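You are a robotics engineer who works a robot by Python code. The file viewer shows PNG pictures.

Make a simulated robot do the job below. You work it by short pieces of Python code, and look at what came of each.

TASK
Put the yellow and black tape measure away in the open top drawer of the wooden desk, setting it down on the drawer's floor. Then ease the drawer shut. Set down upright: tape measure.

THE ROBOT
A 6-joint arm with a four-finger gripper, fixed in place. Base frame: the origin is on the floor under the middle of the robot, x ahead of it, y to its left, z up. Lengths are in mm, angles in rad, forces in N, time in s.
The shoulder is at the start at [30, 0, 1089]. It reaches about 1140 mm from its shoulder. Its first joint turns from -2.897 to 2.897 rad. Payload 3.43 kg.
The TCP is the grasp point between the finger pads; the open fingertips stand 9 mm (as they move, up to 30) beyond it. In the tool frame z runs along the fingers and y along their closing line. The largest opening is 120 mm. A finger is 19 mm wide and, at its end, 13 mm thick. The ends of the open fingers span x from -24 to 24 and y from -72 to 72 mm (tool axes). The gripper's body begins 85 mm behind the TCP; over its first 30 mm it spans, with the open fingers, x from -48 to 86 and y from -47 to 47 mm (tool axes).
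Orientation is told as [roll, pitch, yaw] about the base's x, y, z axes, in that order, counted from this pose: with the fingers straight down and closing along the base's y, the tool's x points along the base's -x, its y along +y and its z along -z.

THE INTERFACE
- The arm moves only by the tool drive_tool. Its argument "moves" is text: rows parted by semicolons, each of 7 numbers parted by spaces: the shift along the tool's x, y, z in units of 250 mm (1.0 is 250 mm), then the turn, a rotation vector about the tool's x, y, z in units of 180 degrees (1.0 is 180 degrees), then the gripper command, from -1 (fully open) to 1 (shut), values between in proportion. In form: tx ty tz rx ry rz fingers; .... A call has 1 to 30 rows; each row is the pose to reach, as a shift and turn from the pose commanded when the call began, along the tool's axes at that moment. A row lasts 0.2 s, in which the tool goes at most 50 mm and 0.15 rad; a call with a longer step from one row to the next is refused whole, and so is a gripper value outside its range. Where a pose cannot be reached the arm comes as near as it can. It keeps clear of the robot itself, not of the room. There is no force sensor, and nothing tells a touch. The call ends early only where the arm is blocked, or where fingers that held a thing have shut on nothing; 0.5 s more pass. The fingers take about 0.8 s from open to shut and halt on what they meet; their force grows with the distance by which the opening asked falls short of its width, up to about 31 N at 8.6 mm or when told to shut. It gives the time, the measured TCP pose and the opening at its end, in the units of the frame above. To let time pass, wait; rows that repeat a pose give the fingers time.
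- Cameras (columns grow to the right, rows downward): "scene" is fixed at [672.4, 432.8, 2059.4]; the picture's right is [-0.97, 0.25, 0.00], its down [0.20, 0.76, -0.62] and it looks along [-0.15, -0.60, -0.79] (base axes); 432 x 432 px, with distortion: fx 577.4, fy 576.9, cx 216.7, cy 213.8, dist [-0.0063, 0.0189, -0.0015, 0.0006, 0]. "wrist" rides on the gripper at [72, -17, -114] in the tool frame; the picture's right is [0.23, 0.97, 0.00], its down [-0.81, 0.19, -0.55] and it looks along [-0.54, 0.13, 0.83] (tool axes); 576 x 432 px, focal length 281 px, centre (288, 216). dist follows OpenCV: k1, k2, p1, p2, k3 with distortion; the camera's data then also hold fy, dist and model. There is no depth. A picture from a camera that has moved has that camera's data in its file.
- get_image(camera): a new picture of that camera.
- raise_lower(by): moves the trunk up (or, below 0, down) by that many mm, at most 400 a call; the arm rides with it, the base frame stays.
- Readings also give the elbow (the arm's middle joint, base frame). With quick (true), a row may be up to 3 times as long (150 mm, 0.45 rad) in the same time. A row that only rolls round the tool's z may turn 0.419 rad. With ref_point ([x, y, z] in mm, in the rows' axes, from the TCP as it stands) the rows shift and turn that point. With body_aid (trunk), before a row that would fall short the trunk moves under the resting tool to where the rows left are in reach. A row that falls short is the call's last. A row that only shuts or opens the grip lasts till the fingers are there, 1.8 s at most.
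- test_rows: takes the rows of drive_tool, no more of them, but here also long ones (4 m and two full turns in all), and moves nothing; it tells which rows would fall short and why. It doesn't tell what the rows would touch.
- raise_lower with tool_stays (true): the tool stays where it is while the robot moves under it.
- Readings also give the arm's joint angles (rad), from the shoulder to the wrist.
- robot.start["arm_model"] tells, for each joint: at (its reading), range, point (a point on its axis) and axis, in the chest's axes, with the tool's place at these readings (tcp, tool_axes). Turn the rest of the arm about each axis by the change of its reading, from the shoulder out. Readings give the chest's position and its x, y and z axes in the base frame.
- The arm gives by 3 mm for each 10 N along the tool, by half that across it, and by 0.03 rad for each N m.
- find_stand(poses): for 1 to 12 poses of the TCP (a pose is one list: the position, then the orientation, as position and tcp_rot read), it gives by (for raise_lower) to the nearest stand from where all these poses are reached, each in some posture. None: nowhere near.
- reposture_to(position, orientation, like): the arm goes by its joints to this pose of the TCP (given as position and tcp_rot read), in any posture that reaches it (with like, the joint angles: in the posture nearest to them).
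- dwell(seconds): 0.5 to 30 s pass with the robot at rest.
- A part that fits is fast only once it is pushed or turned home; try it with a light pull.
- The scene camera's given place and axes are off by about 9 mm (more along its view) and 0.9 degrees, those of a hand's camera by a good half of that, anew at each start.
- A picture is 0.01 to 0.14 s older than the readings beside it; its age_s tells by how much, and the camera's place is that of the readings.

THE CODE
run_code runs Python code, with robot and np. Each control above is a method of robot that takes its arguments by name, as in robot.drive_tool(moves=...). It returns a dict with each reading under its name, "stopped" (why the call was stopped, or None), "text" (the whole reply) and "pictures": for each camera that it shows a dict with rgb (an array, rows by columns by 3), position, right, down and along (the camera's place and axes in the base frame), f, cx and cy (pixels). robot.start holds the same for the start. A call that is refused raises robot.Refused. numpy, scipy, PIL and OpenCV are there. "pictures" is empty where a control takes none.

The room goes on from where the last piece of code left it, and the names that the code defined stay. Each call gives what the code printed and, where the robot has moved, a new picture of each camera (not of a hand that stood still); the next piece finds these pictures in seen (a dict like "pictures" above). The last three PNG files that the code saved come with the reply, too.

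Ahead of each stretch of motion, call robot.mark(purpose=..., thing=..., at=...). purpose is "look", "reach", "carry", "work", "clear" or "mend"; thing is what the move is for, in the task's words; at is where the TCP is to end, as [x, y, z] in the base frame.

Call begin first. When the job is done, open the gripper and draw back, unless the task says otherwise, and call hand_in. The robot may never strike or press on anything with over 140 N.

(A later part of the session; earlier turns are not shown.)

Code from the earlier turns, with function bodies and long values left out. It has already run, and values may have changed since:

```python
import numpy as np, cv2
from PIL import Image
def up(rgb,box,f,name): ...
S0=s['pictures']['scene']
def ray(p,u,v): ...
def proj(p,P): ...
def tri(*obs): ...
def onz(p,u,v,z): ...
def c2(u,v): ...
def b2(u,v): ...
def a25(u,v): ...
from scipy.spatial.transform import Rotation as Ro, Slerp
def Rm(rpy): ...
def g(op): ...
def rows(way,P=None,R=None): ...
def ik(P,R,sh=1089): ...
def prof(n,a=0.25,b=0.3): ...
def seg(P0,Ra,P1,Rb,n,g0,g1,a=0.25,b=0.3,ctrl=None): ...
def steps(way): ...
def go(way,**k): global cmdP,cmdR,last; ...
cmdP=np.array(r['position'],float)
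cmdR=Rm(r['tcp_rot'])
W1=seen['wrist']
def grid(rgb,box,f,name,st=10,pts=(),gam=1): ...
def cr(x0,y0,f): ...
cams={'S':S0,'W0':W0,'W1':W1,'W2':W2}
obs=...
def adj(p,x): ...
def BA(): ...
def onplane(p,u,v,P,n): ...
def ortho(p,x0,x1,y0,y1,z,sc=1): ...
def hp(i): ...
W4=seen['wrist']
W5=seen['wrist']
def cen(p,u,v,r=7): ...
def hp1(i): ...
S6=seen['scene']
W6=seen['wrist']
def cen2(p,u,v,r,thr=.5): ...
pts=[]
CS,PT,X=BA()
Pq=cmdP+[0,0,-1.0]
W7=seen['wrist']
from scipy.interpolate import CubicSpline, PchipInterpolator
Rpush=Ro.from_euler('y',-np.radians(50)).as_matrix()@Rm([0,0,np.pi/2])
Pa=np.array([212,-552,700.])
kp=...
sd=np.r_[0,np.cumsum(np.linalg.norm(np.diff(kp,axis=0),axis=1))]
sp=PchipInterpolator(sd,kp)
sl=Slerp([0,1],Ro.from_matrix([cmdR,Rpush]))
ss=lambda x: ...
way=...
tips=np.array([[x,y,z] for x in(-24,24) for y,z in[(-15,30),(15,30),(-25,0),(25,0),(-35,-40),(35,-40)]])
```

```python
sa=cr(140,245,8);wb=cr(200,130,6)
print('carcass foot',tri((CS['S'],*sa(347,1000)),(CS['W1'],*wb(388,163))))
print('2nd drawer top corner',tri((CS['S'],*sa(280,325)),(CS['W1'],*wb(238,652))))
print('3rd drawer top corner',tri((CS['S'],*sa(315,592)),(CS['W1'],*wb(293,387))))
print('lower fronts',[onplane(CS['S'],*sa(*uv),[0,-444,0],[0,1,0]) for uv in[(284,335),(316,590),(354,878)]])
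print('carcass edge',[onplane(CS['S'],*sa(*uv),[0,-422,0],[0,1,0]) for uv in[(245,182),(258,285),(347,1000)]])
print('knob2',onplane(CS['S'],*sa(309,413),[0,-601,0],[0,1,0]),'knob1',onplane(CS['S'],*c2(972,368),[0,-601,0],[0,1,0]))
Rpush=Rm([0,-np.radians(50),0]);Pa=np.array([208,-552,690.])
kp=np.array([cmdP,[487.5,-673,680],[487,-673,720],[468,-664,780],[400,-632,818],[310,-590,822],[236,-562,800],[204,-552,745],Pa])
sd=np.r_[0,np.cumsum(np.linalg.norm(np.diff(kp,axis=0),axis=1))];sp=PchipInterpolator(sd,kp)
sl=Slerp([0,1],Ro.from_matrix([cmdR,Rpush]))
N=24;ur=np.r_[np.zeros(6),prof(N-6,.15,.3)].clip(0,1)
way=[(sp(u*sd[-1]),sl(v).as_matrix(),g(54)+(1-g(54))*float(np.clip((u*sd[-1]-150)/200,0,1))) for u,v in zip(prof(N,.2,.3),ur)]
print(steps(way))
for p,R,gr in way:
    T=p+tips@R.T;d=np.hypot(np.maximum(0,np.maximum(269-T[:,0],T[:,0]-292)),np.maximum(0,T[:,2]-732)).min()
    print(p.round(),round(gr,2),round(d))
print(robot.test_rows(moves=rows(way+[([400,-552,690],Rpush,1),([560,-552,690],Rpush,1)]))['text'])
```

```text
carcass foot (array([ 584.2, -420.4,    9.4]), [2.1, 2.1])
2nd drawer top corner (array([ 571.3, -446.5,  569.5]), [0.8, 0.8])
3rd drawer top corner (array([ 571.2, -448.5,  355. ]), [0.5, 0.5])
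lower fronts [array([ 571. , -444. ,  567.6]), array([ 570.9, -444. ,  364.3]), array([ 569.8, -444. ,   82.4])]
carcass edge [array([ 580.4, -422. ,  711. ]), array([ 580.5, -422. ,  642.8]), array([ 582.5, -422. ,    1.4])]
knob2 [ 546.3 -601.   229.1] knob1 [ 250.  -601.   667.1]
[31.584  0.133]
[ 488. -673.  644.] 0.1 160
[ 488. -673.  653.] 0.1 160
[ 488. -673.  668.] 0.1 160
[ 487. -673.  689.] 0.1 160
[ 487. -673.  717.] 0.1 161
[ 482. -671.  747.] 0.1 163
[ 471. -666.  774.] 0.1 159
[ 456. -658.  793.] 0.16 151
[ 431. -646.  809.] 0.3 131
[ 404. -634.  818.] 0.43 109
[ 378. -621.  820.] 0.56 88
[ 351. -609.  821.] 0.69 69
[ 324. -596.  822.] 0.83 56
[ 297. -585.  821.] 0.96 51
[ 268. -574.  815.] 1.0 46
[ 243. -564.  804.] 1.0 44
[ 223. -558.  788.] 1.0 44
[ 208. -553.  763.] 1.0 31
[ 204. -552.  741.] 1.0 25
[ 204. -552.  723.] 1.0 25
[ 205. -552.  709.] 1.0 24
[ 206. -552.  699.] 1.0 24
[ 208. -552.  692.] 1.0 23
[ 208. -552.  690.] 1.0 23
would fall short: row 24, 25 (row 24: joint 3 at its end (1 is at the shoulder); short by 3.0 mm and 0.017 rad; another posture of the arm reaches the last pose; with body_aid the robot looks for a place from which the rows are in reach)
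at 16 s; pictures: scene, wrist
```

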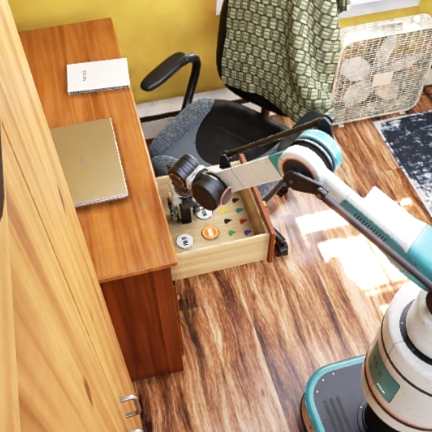

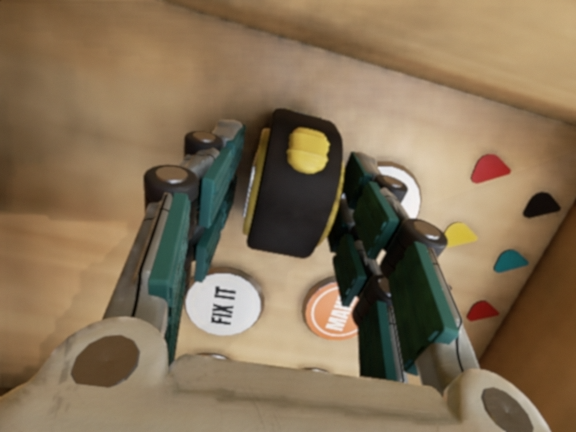

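```python
def q3(P,R):
    a,b=ik(P,R,1029);return round(a+b,3)
for th,z in ((50,690),(45,695),(42,697),(40,700),(35,700)):
    R=Rm([0,-np.radians(th),0]);print(th,z,q3([208,-556,z],R),robot.test_rows(moves=rows([([400,-630,820],R,1),([208,-556,z],R,1),([300,-556,z],R,1),([560,-556,z],R,1)]))['text'])
Rpush=Rm([0,-np.radians(40),0]);Pa=np.array([210,-556,700.])
kp=np.array([cmdP,[487.5,-673,680],[487,-673,720],[468,-664,780],[400,-632,818],[310,-592,822],[236,-565,800],[205,-556,748],Pa])
sd=np.r_[0,np.cumsum(np.linalg.norm(np.diff(kp,axis=0),axis=1))];sp=PchipInterpolator(sd,kp)
sl=Slerp([0,1],Ro.from_matrix([cmdR,Rpush]))
way=[(sp(u*sd[-1]),sl(v).as_matrix(),g(54)+(1-g(54))*float(np.clip((u*sd[-1]-150)/200,0,1))) for u,v in zip(prof(N,.2,.3),ur)]
print(steps(way),robot.test_rows(moves=rows(way))['text'])
print([round(np.hypot(np.maximum(0,np.maximum(269-T[:,0],T[:,0]-292)),np.maximum(0,T[:,2]-732)).min()) for T in [p+tips@R.T for p,R,_ in way]])
```

```text
50 690 3.052 every row is in reach
45 695 3.026 every row is in reach
42 697 3.011 every row is in reach
40 700 2.997 every row is in reach
35 700 2.976 every row is in reach
[31.026  0.128] every row is in reach
[160, 160, 160, 160, 161, 162, 160, 153, 134, 112, 91, 72, 58, 53, 48, 46, 45, 32, 26, 25, 24, 23, 22, 21]
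at 16 s; pictures: scene, wrist
```

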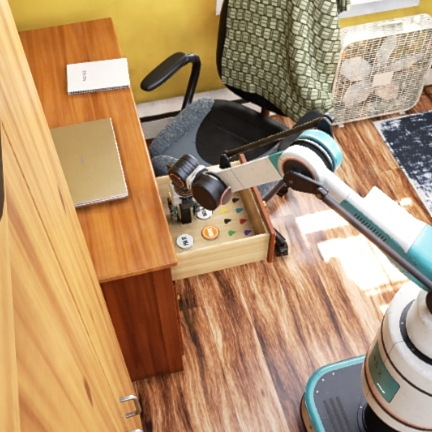

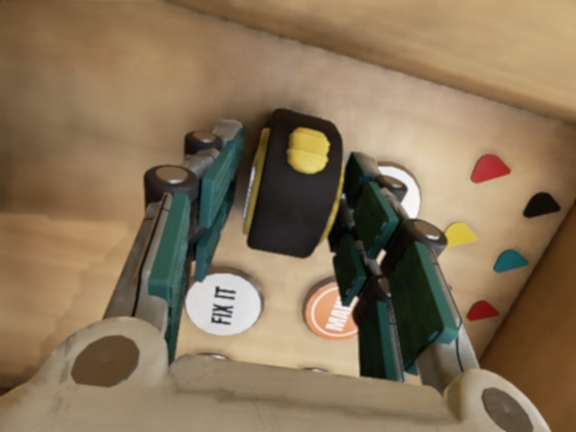

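```python
robot.mark(purpose='reach',thing='top drawer of the wooden desk',at=Pa.tolist())
r8=go(way)
```

```text
t: 21.4
position: [208.9, -556.1, 701.8]
tcp_rot: [-0.006, -0.697, 0.007]
finger_gap: 0.0
joint angles: [1.531, 0.988, 0.0, 2.859, 0.696, 1.539, -1.546]
elbow: [46.5, -345.3, 1261.5]
joints allow a turn about the tool's z of: [4.538, -1.396]
trunk travel left (down, up): [-15.0, 525.0]
chest position: [1.2, -2.1, 1029.0]
chest axes: [[1.0, 0.0, -0.0006], [0.0, 1.0, 0.0025], [0.0006, -0.0025, 1.0]]
cmd [ 210. -556.  700.] [-0.    -0.698  0.   ]
at 21 s; pictures: scene, wrist
```

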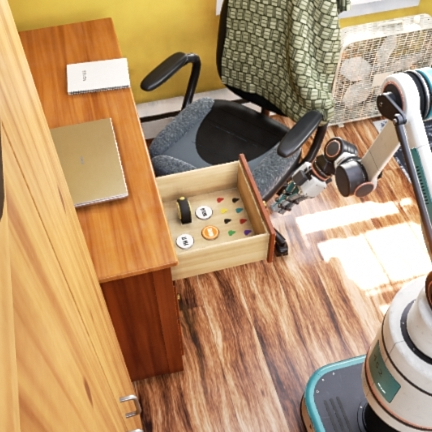

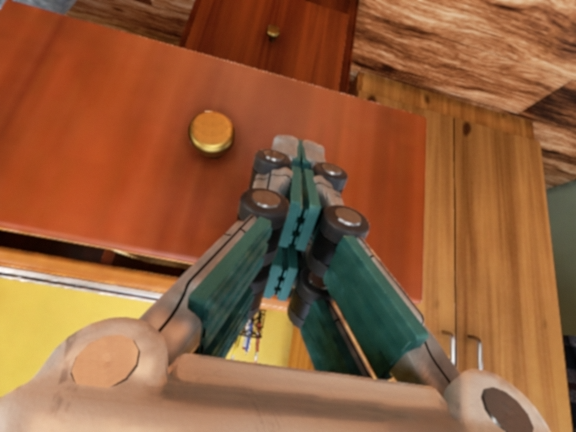

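```python
S8=seen['scene'];W8=seen['wrist']
grid(S8['rgb'],(150,145,310,290),6,'a.png',st=20)
Pe=np.array([519,-556,700.])
way=seg(cmdP,cmdR,Pe,cmdR,30,1,1,a=.38,b=.32)
print(steps(way),robot.test_rows(moves=rows(way))['text'])
robot.mark(purpose='work',thing='top drawer of the wooden desk',at=[534,-556,700])
r9=go(way)
```

```text
[15.846  0.   ] every row is in reach
t: 27.8
position: [516.2, -555.8, 701.5]
tcp_rot: [0.001, -0.699, -0.001]
finger_gap: 0.0
joint angles: [1.035, 1.068, 0.0, 2.655, 0.628, 1.236, -1.145]
elbow: [214.8, -313.5, 1227.3]
joints allow a turn about the tool's z of: [4.014, -1.745]
trunk travel left (down, up): [-15.0, 525.0]
chest position: [2.0, -2.1, 1029.9]
chest axes: [[1.0, -0.0001, -0.0018], [0.0001, 1.0, 0.0026], [0.0018, -0.0026, 1.0]]
cmd [ 519. -556.  700.] [-0.    -0.698  0.   ]
at 28 s; pictures: scene, wrist, a.png
```

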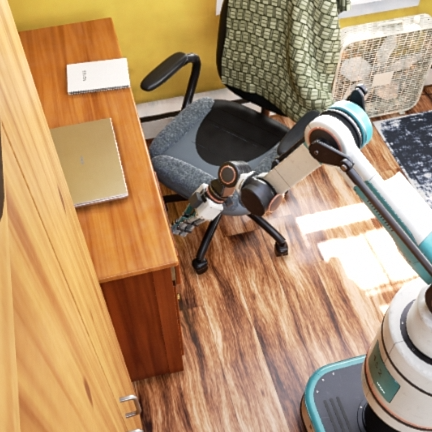

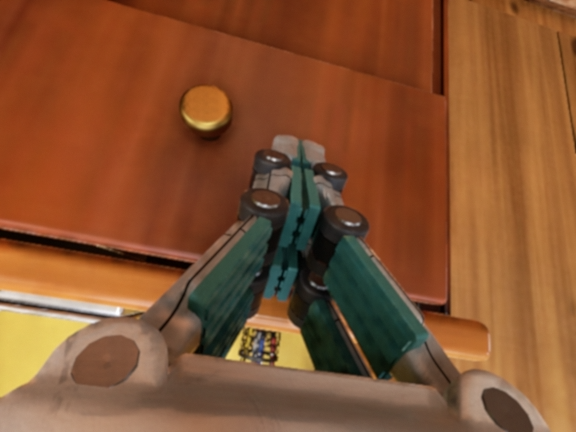

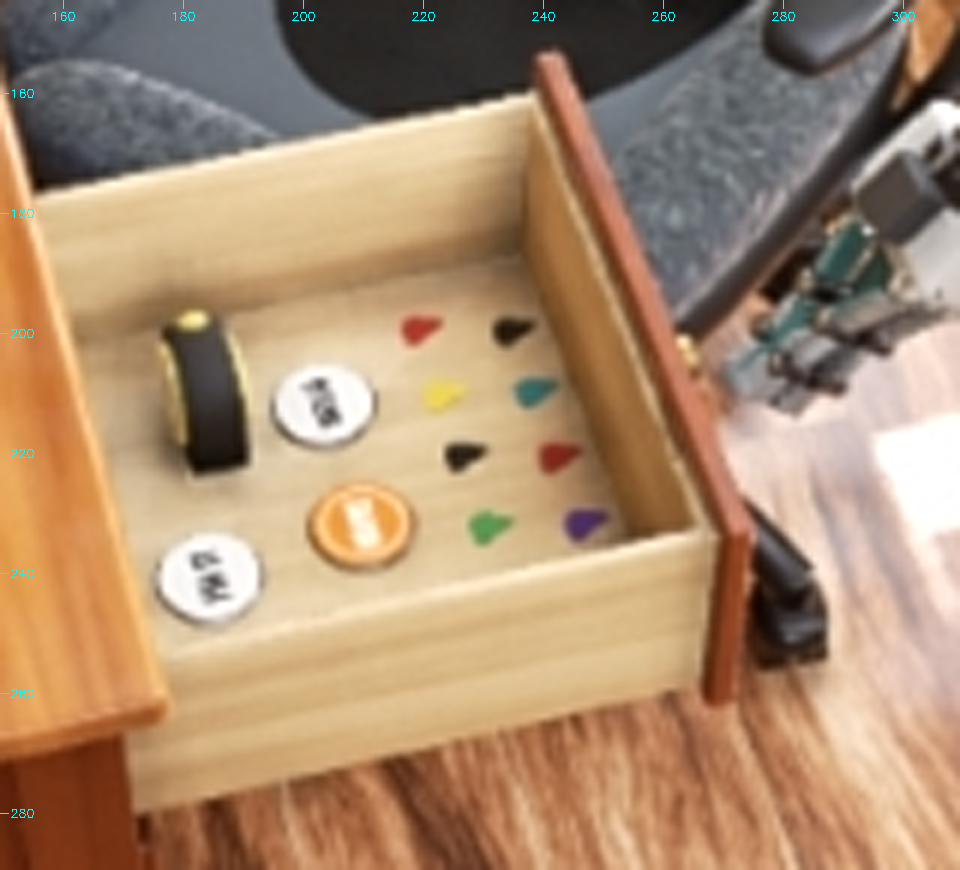

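```python
S9=seen['scene'];W9=seen['wrist']
grid(S9['rgb'],(155,245,205,325),12,'a.png',st=10,gam=.7)
grid(W9['rgb'],(380,0,500,370),3,'b.png',st=20,gam=.7)
grid(W8['rgb'],(380,90,460,330),4,'c.png',st=20,gam=.7)
A8=adj(W8,X[6:12]);A9=adj(W9,X[6:12])
for x in (268,270,272): print(x,onplane(A8,426,117,[x,0,0],[1,0,0]),onplane(A8,422,301,[x,0,0],[1,0,0]),onplane(A8,212,131,[x-28,0,0],[1,0,0]))
for x in (548,551,554): print(x,onplane(A9,447,97,[x,0,0],[1,0,0]),onplane(A9,447,305,[x,0,0],[1,0,0]),onplane(A9,205,104,[x-28,0,0],[1,0,0]))
```

```text
268 [ 268.  -447.4  582.7] [ 268.  -447.2  729.5] [ 240.  -602.5  658.1]
270 [ 270.  -446.   580.9] [ 270.  -445.9  729.3] [ 242.  -603.   656.9]
272 [ 272.  -444.6  579.1] [ 272.  -444.5  729.1] [ 244.  -603.4  655.8]
548 [ 548.  -451.3  588.6] [ 548.  -452.4  732.3] [ 520.  -602.9  661.2]
551 [ 551.  -448.9  585.5] [ 551.  -450.   732.1] [ 523.  -603.7  659.1]
554 [ 554.  -446.5  582.3] [ 554.  -447.6  731.9] [ 526.  -604.4  657.1]
at 28 s; pictures: a.png, b.png, c.png
```

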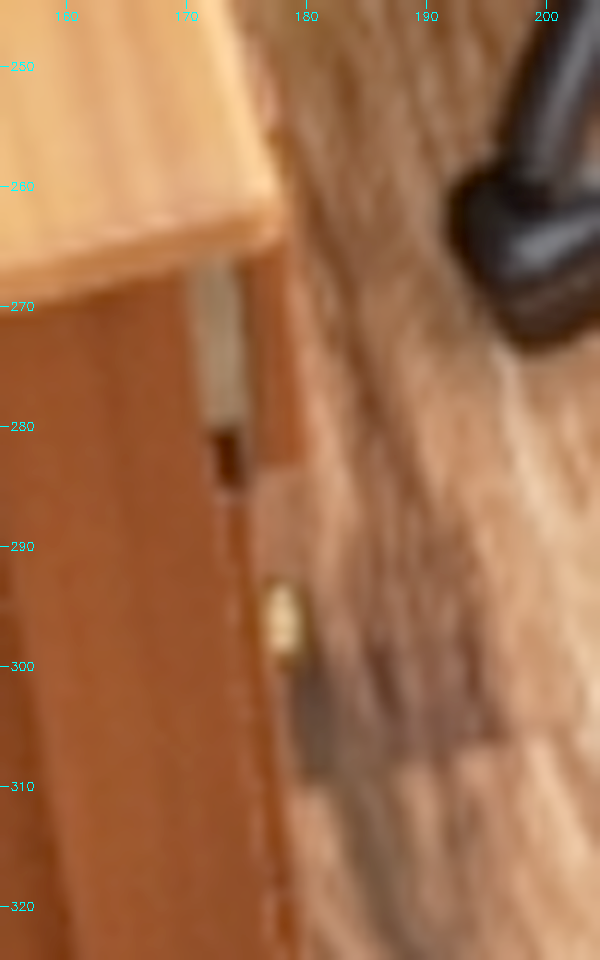

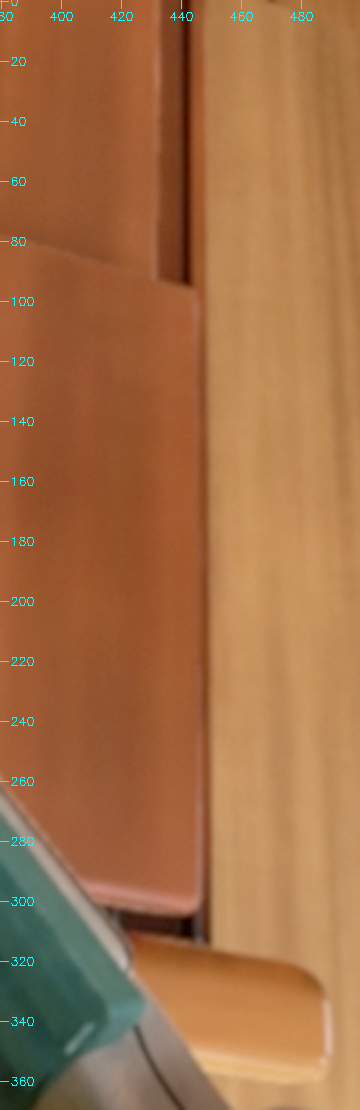

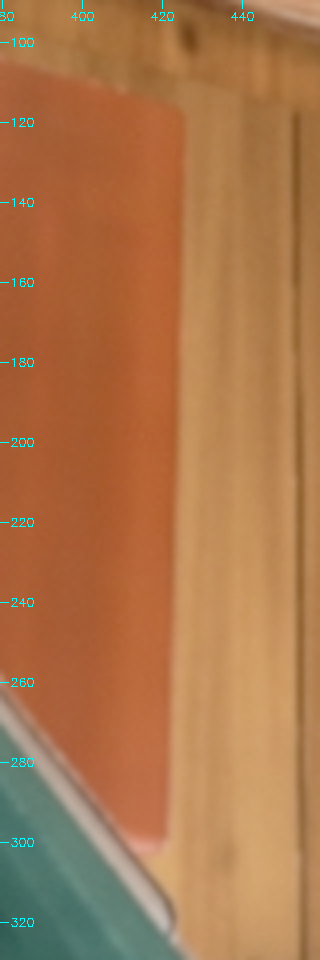

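```python
a1=onplane(A9,446.5,100,[0,-447,0],[0,1,0]);a2=onplane(A9,432.5,85,[0,-447,0],[0,1,0]);print(a1,a2,a2[0]-a1[0])
robot.mark(purpose='work',thing='top drawer of the wooden desk',at=[537,-556,700])
r10=go(seg(cmdP,cmdR,cmdP+[18,0,0],cmdR,6,1,1,a=.25,b=.55))
S10=robot.get_image(camera='scene')['pictures']['scene'];W10=robot.get_image(camera='wrist')['pictures']['wrist']
grid(S10['rgb'],(155,245,205,325),12,'a.png',st=10,gam=.7)
grid(W10['rgb'],(400,20,500,180),6,'b.png',st=10,gam=.7)
```

```text
[ 553.9 -447.   585.3] [ 569.7 -447.   558.1] 15.800000000000068
t: 29.1
position: [532.6, -555.9, 702.4]
tcp_rot: [0.003, -0.697, 0.0]
finger_gap: 0.0
joint angles: [1.014, 1.079, 0.0, 2.632, 0.62, 1.225, -1.127]
elbow: [222.4, -309.9, 1224.8]
joints allow a turn about the tool's z of: [4.014, -1.745]
trunk travel left (down, up): [-15.0, 525.0]
chest position: [1.7, -1.9, 1029.9]
chest axes: [[1.0, -0.0002, -0.0015], [0.0002, 1.0, 0.0024], [0.0015, -0.0024, 1.0]]
cmd [ 537. -556.  700.] [-0.    -0.698  0.   ]
at 29 s; pictures: scene, wrist, a.png, b.png
```

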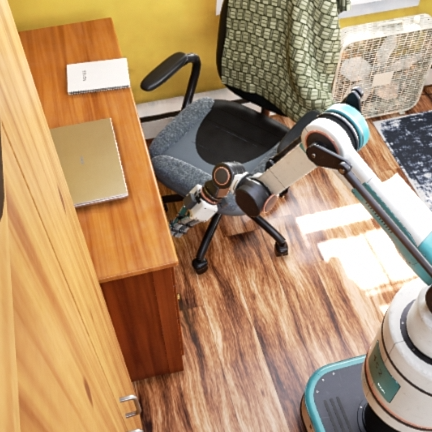

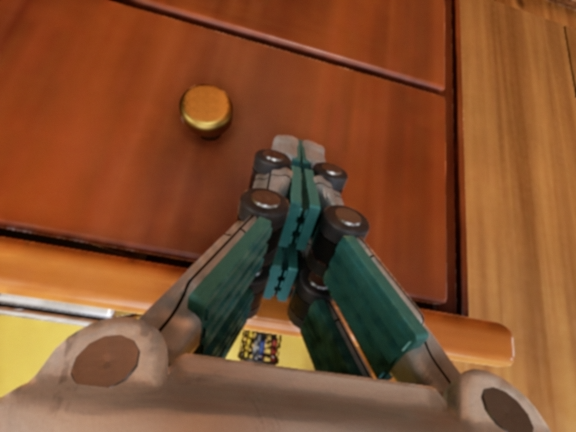

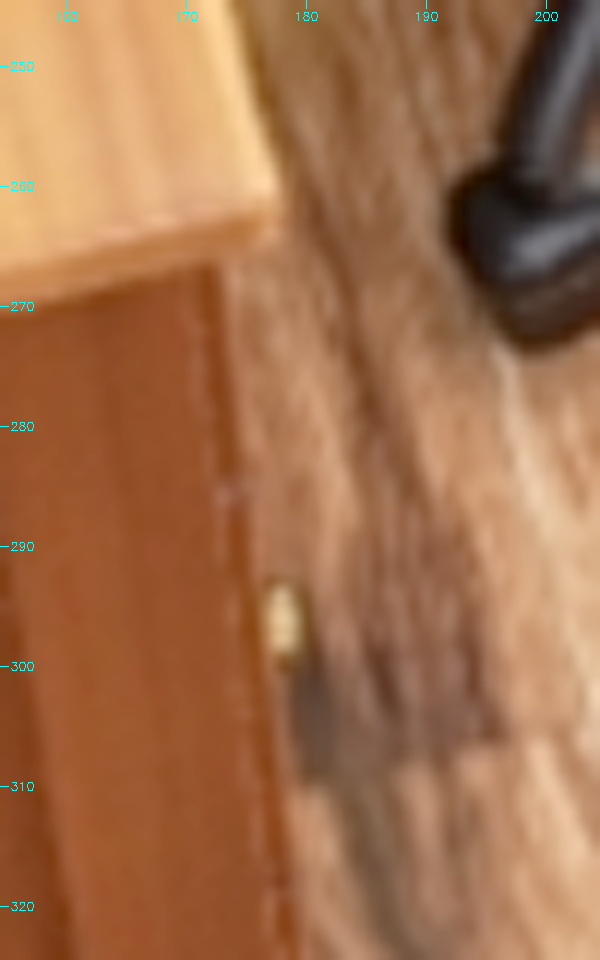

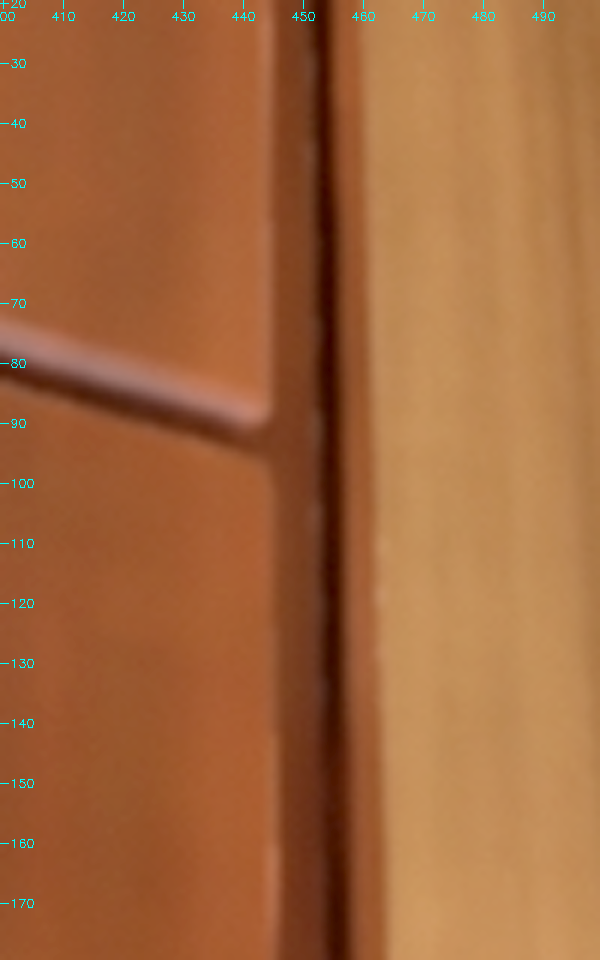

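```python
Pf=np.array([390,-545,800.])
w=seg(cmdP,cmdR,Pf,cmdR,9,1,1,a=.35,b=.35,ctrl=[[460,-556,715]])
way=[(p,R,gr) for (p,R,_),gr in zip(w,[1,1,1,.6,.2,-.2,-.6,-1,-1])]
print(steps(way),robot.test_rows(moves=rows(way))['text'])
robot.mark(purpose='clear',thing='top drawer of the wooden desk',at=Pf.tolist())
r11=go(way)
S11=robot.get_image(camera='scene')['pictures']['scene']
grid(S11['rgb'],(155,245,205,325),12,'a.png',st=10,gam=.7)
Image.fromarray(cv2.resize(np.hstack([S0['rgb'],S11['rgb']]),None,fx=1.6,fy=1.6,interpolation=cv2.INTER_CUBIC)).save('b.png')
```

```text
[32.531  0.   ] every row is in reach
t: 31.2
position: [389.4, -545.3, 801.9]
tcp_rot: [0.002, -0.702, -0.002]
finger_gap: 119.6
joint angles: [1.216, 0.78, 0.0, 2.634, 0.67, 1.344, -1.295]
elbow: [131.3, -276.7, 1323.3]
joints allow a turn about the tool's z of: [4.189, -1.571]
trunk travel left (down, up): [-15.0, 525.0]
chest position: [1.5, -1.7, 1029.9]
chest axes: [[1.0, 0.0, -0.0014], [0.0, 1.0, 0.0021], [0.0014, -0.0021, 1.0]]
cmd [ 390. -545.  800.] [-0.    -0.698  0.   ]
at 31 s; pictures: scene, wrist, a.png, b.png
```

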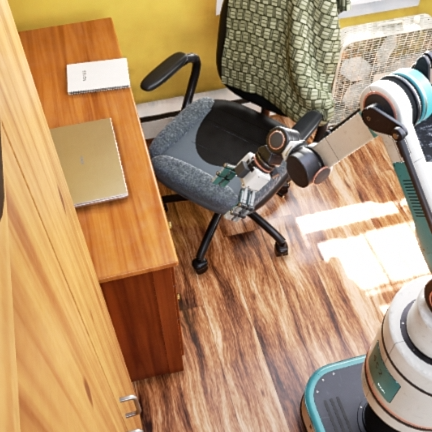

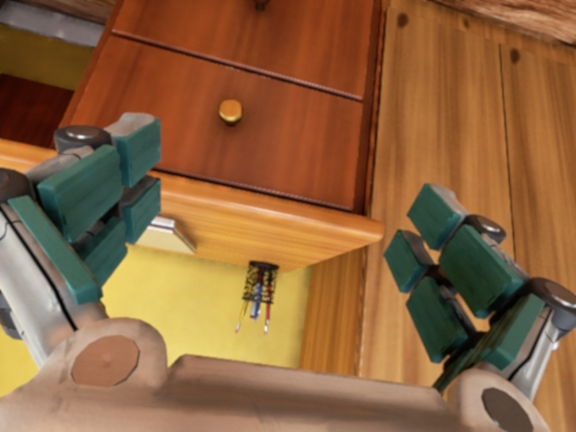

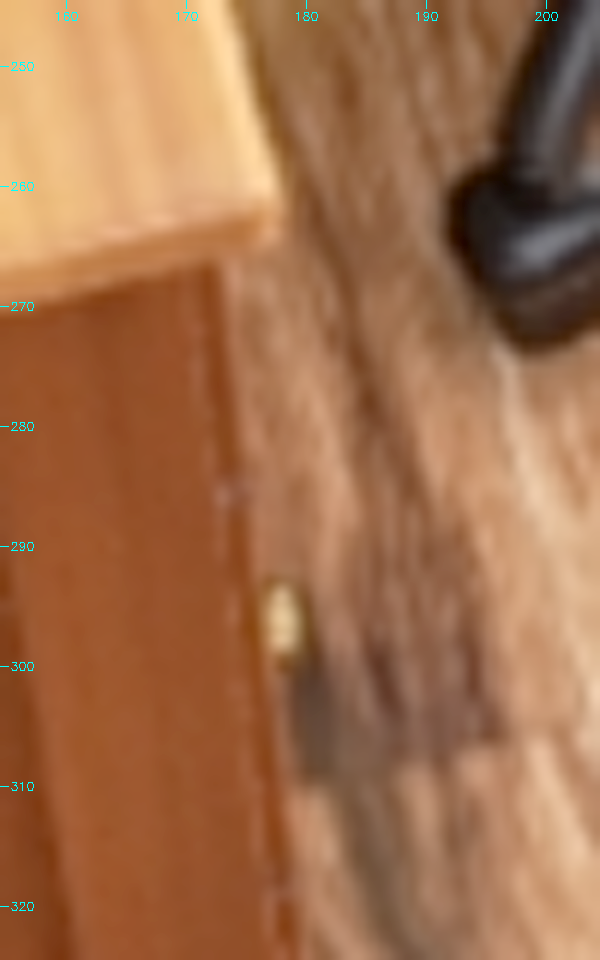

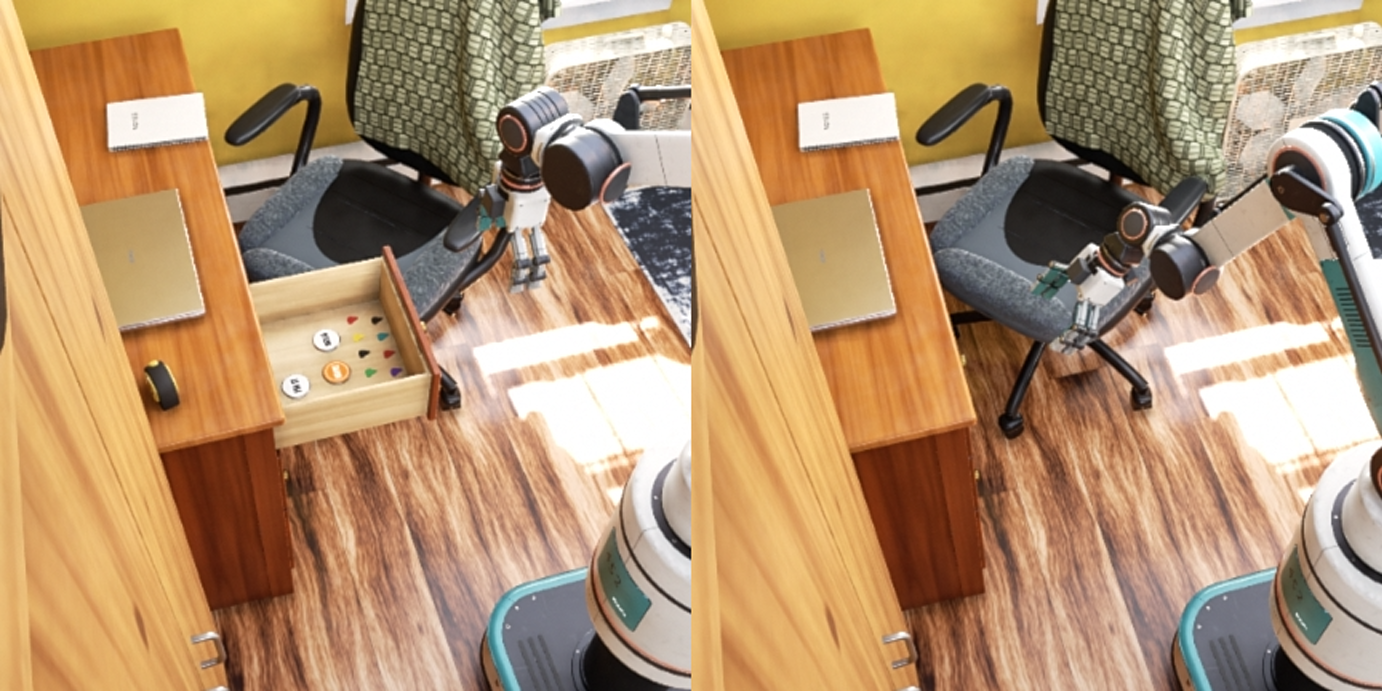

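Request:
hand_in()

```text
Handed in.
```

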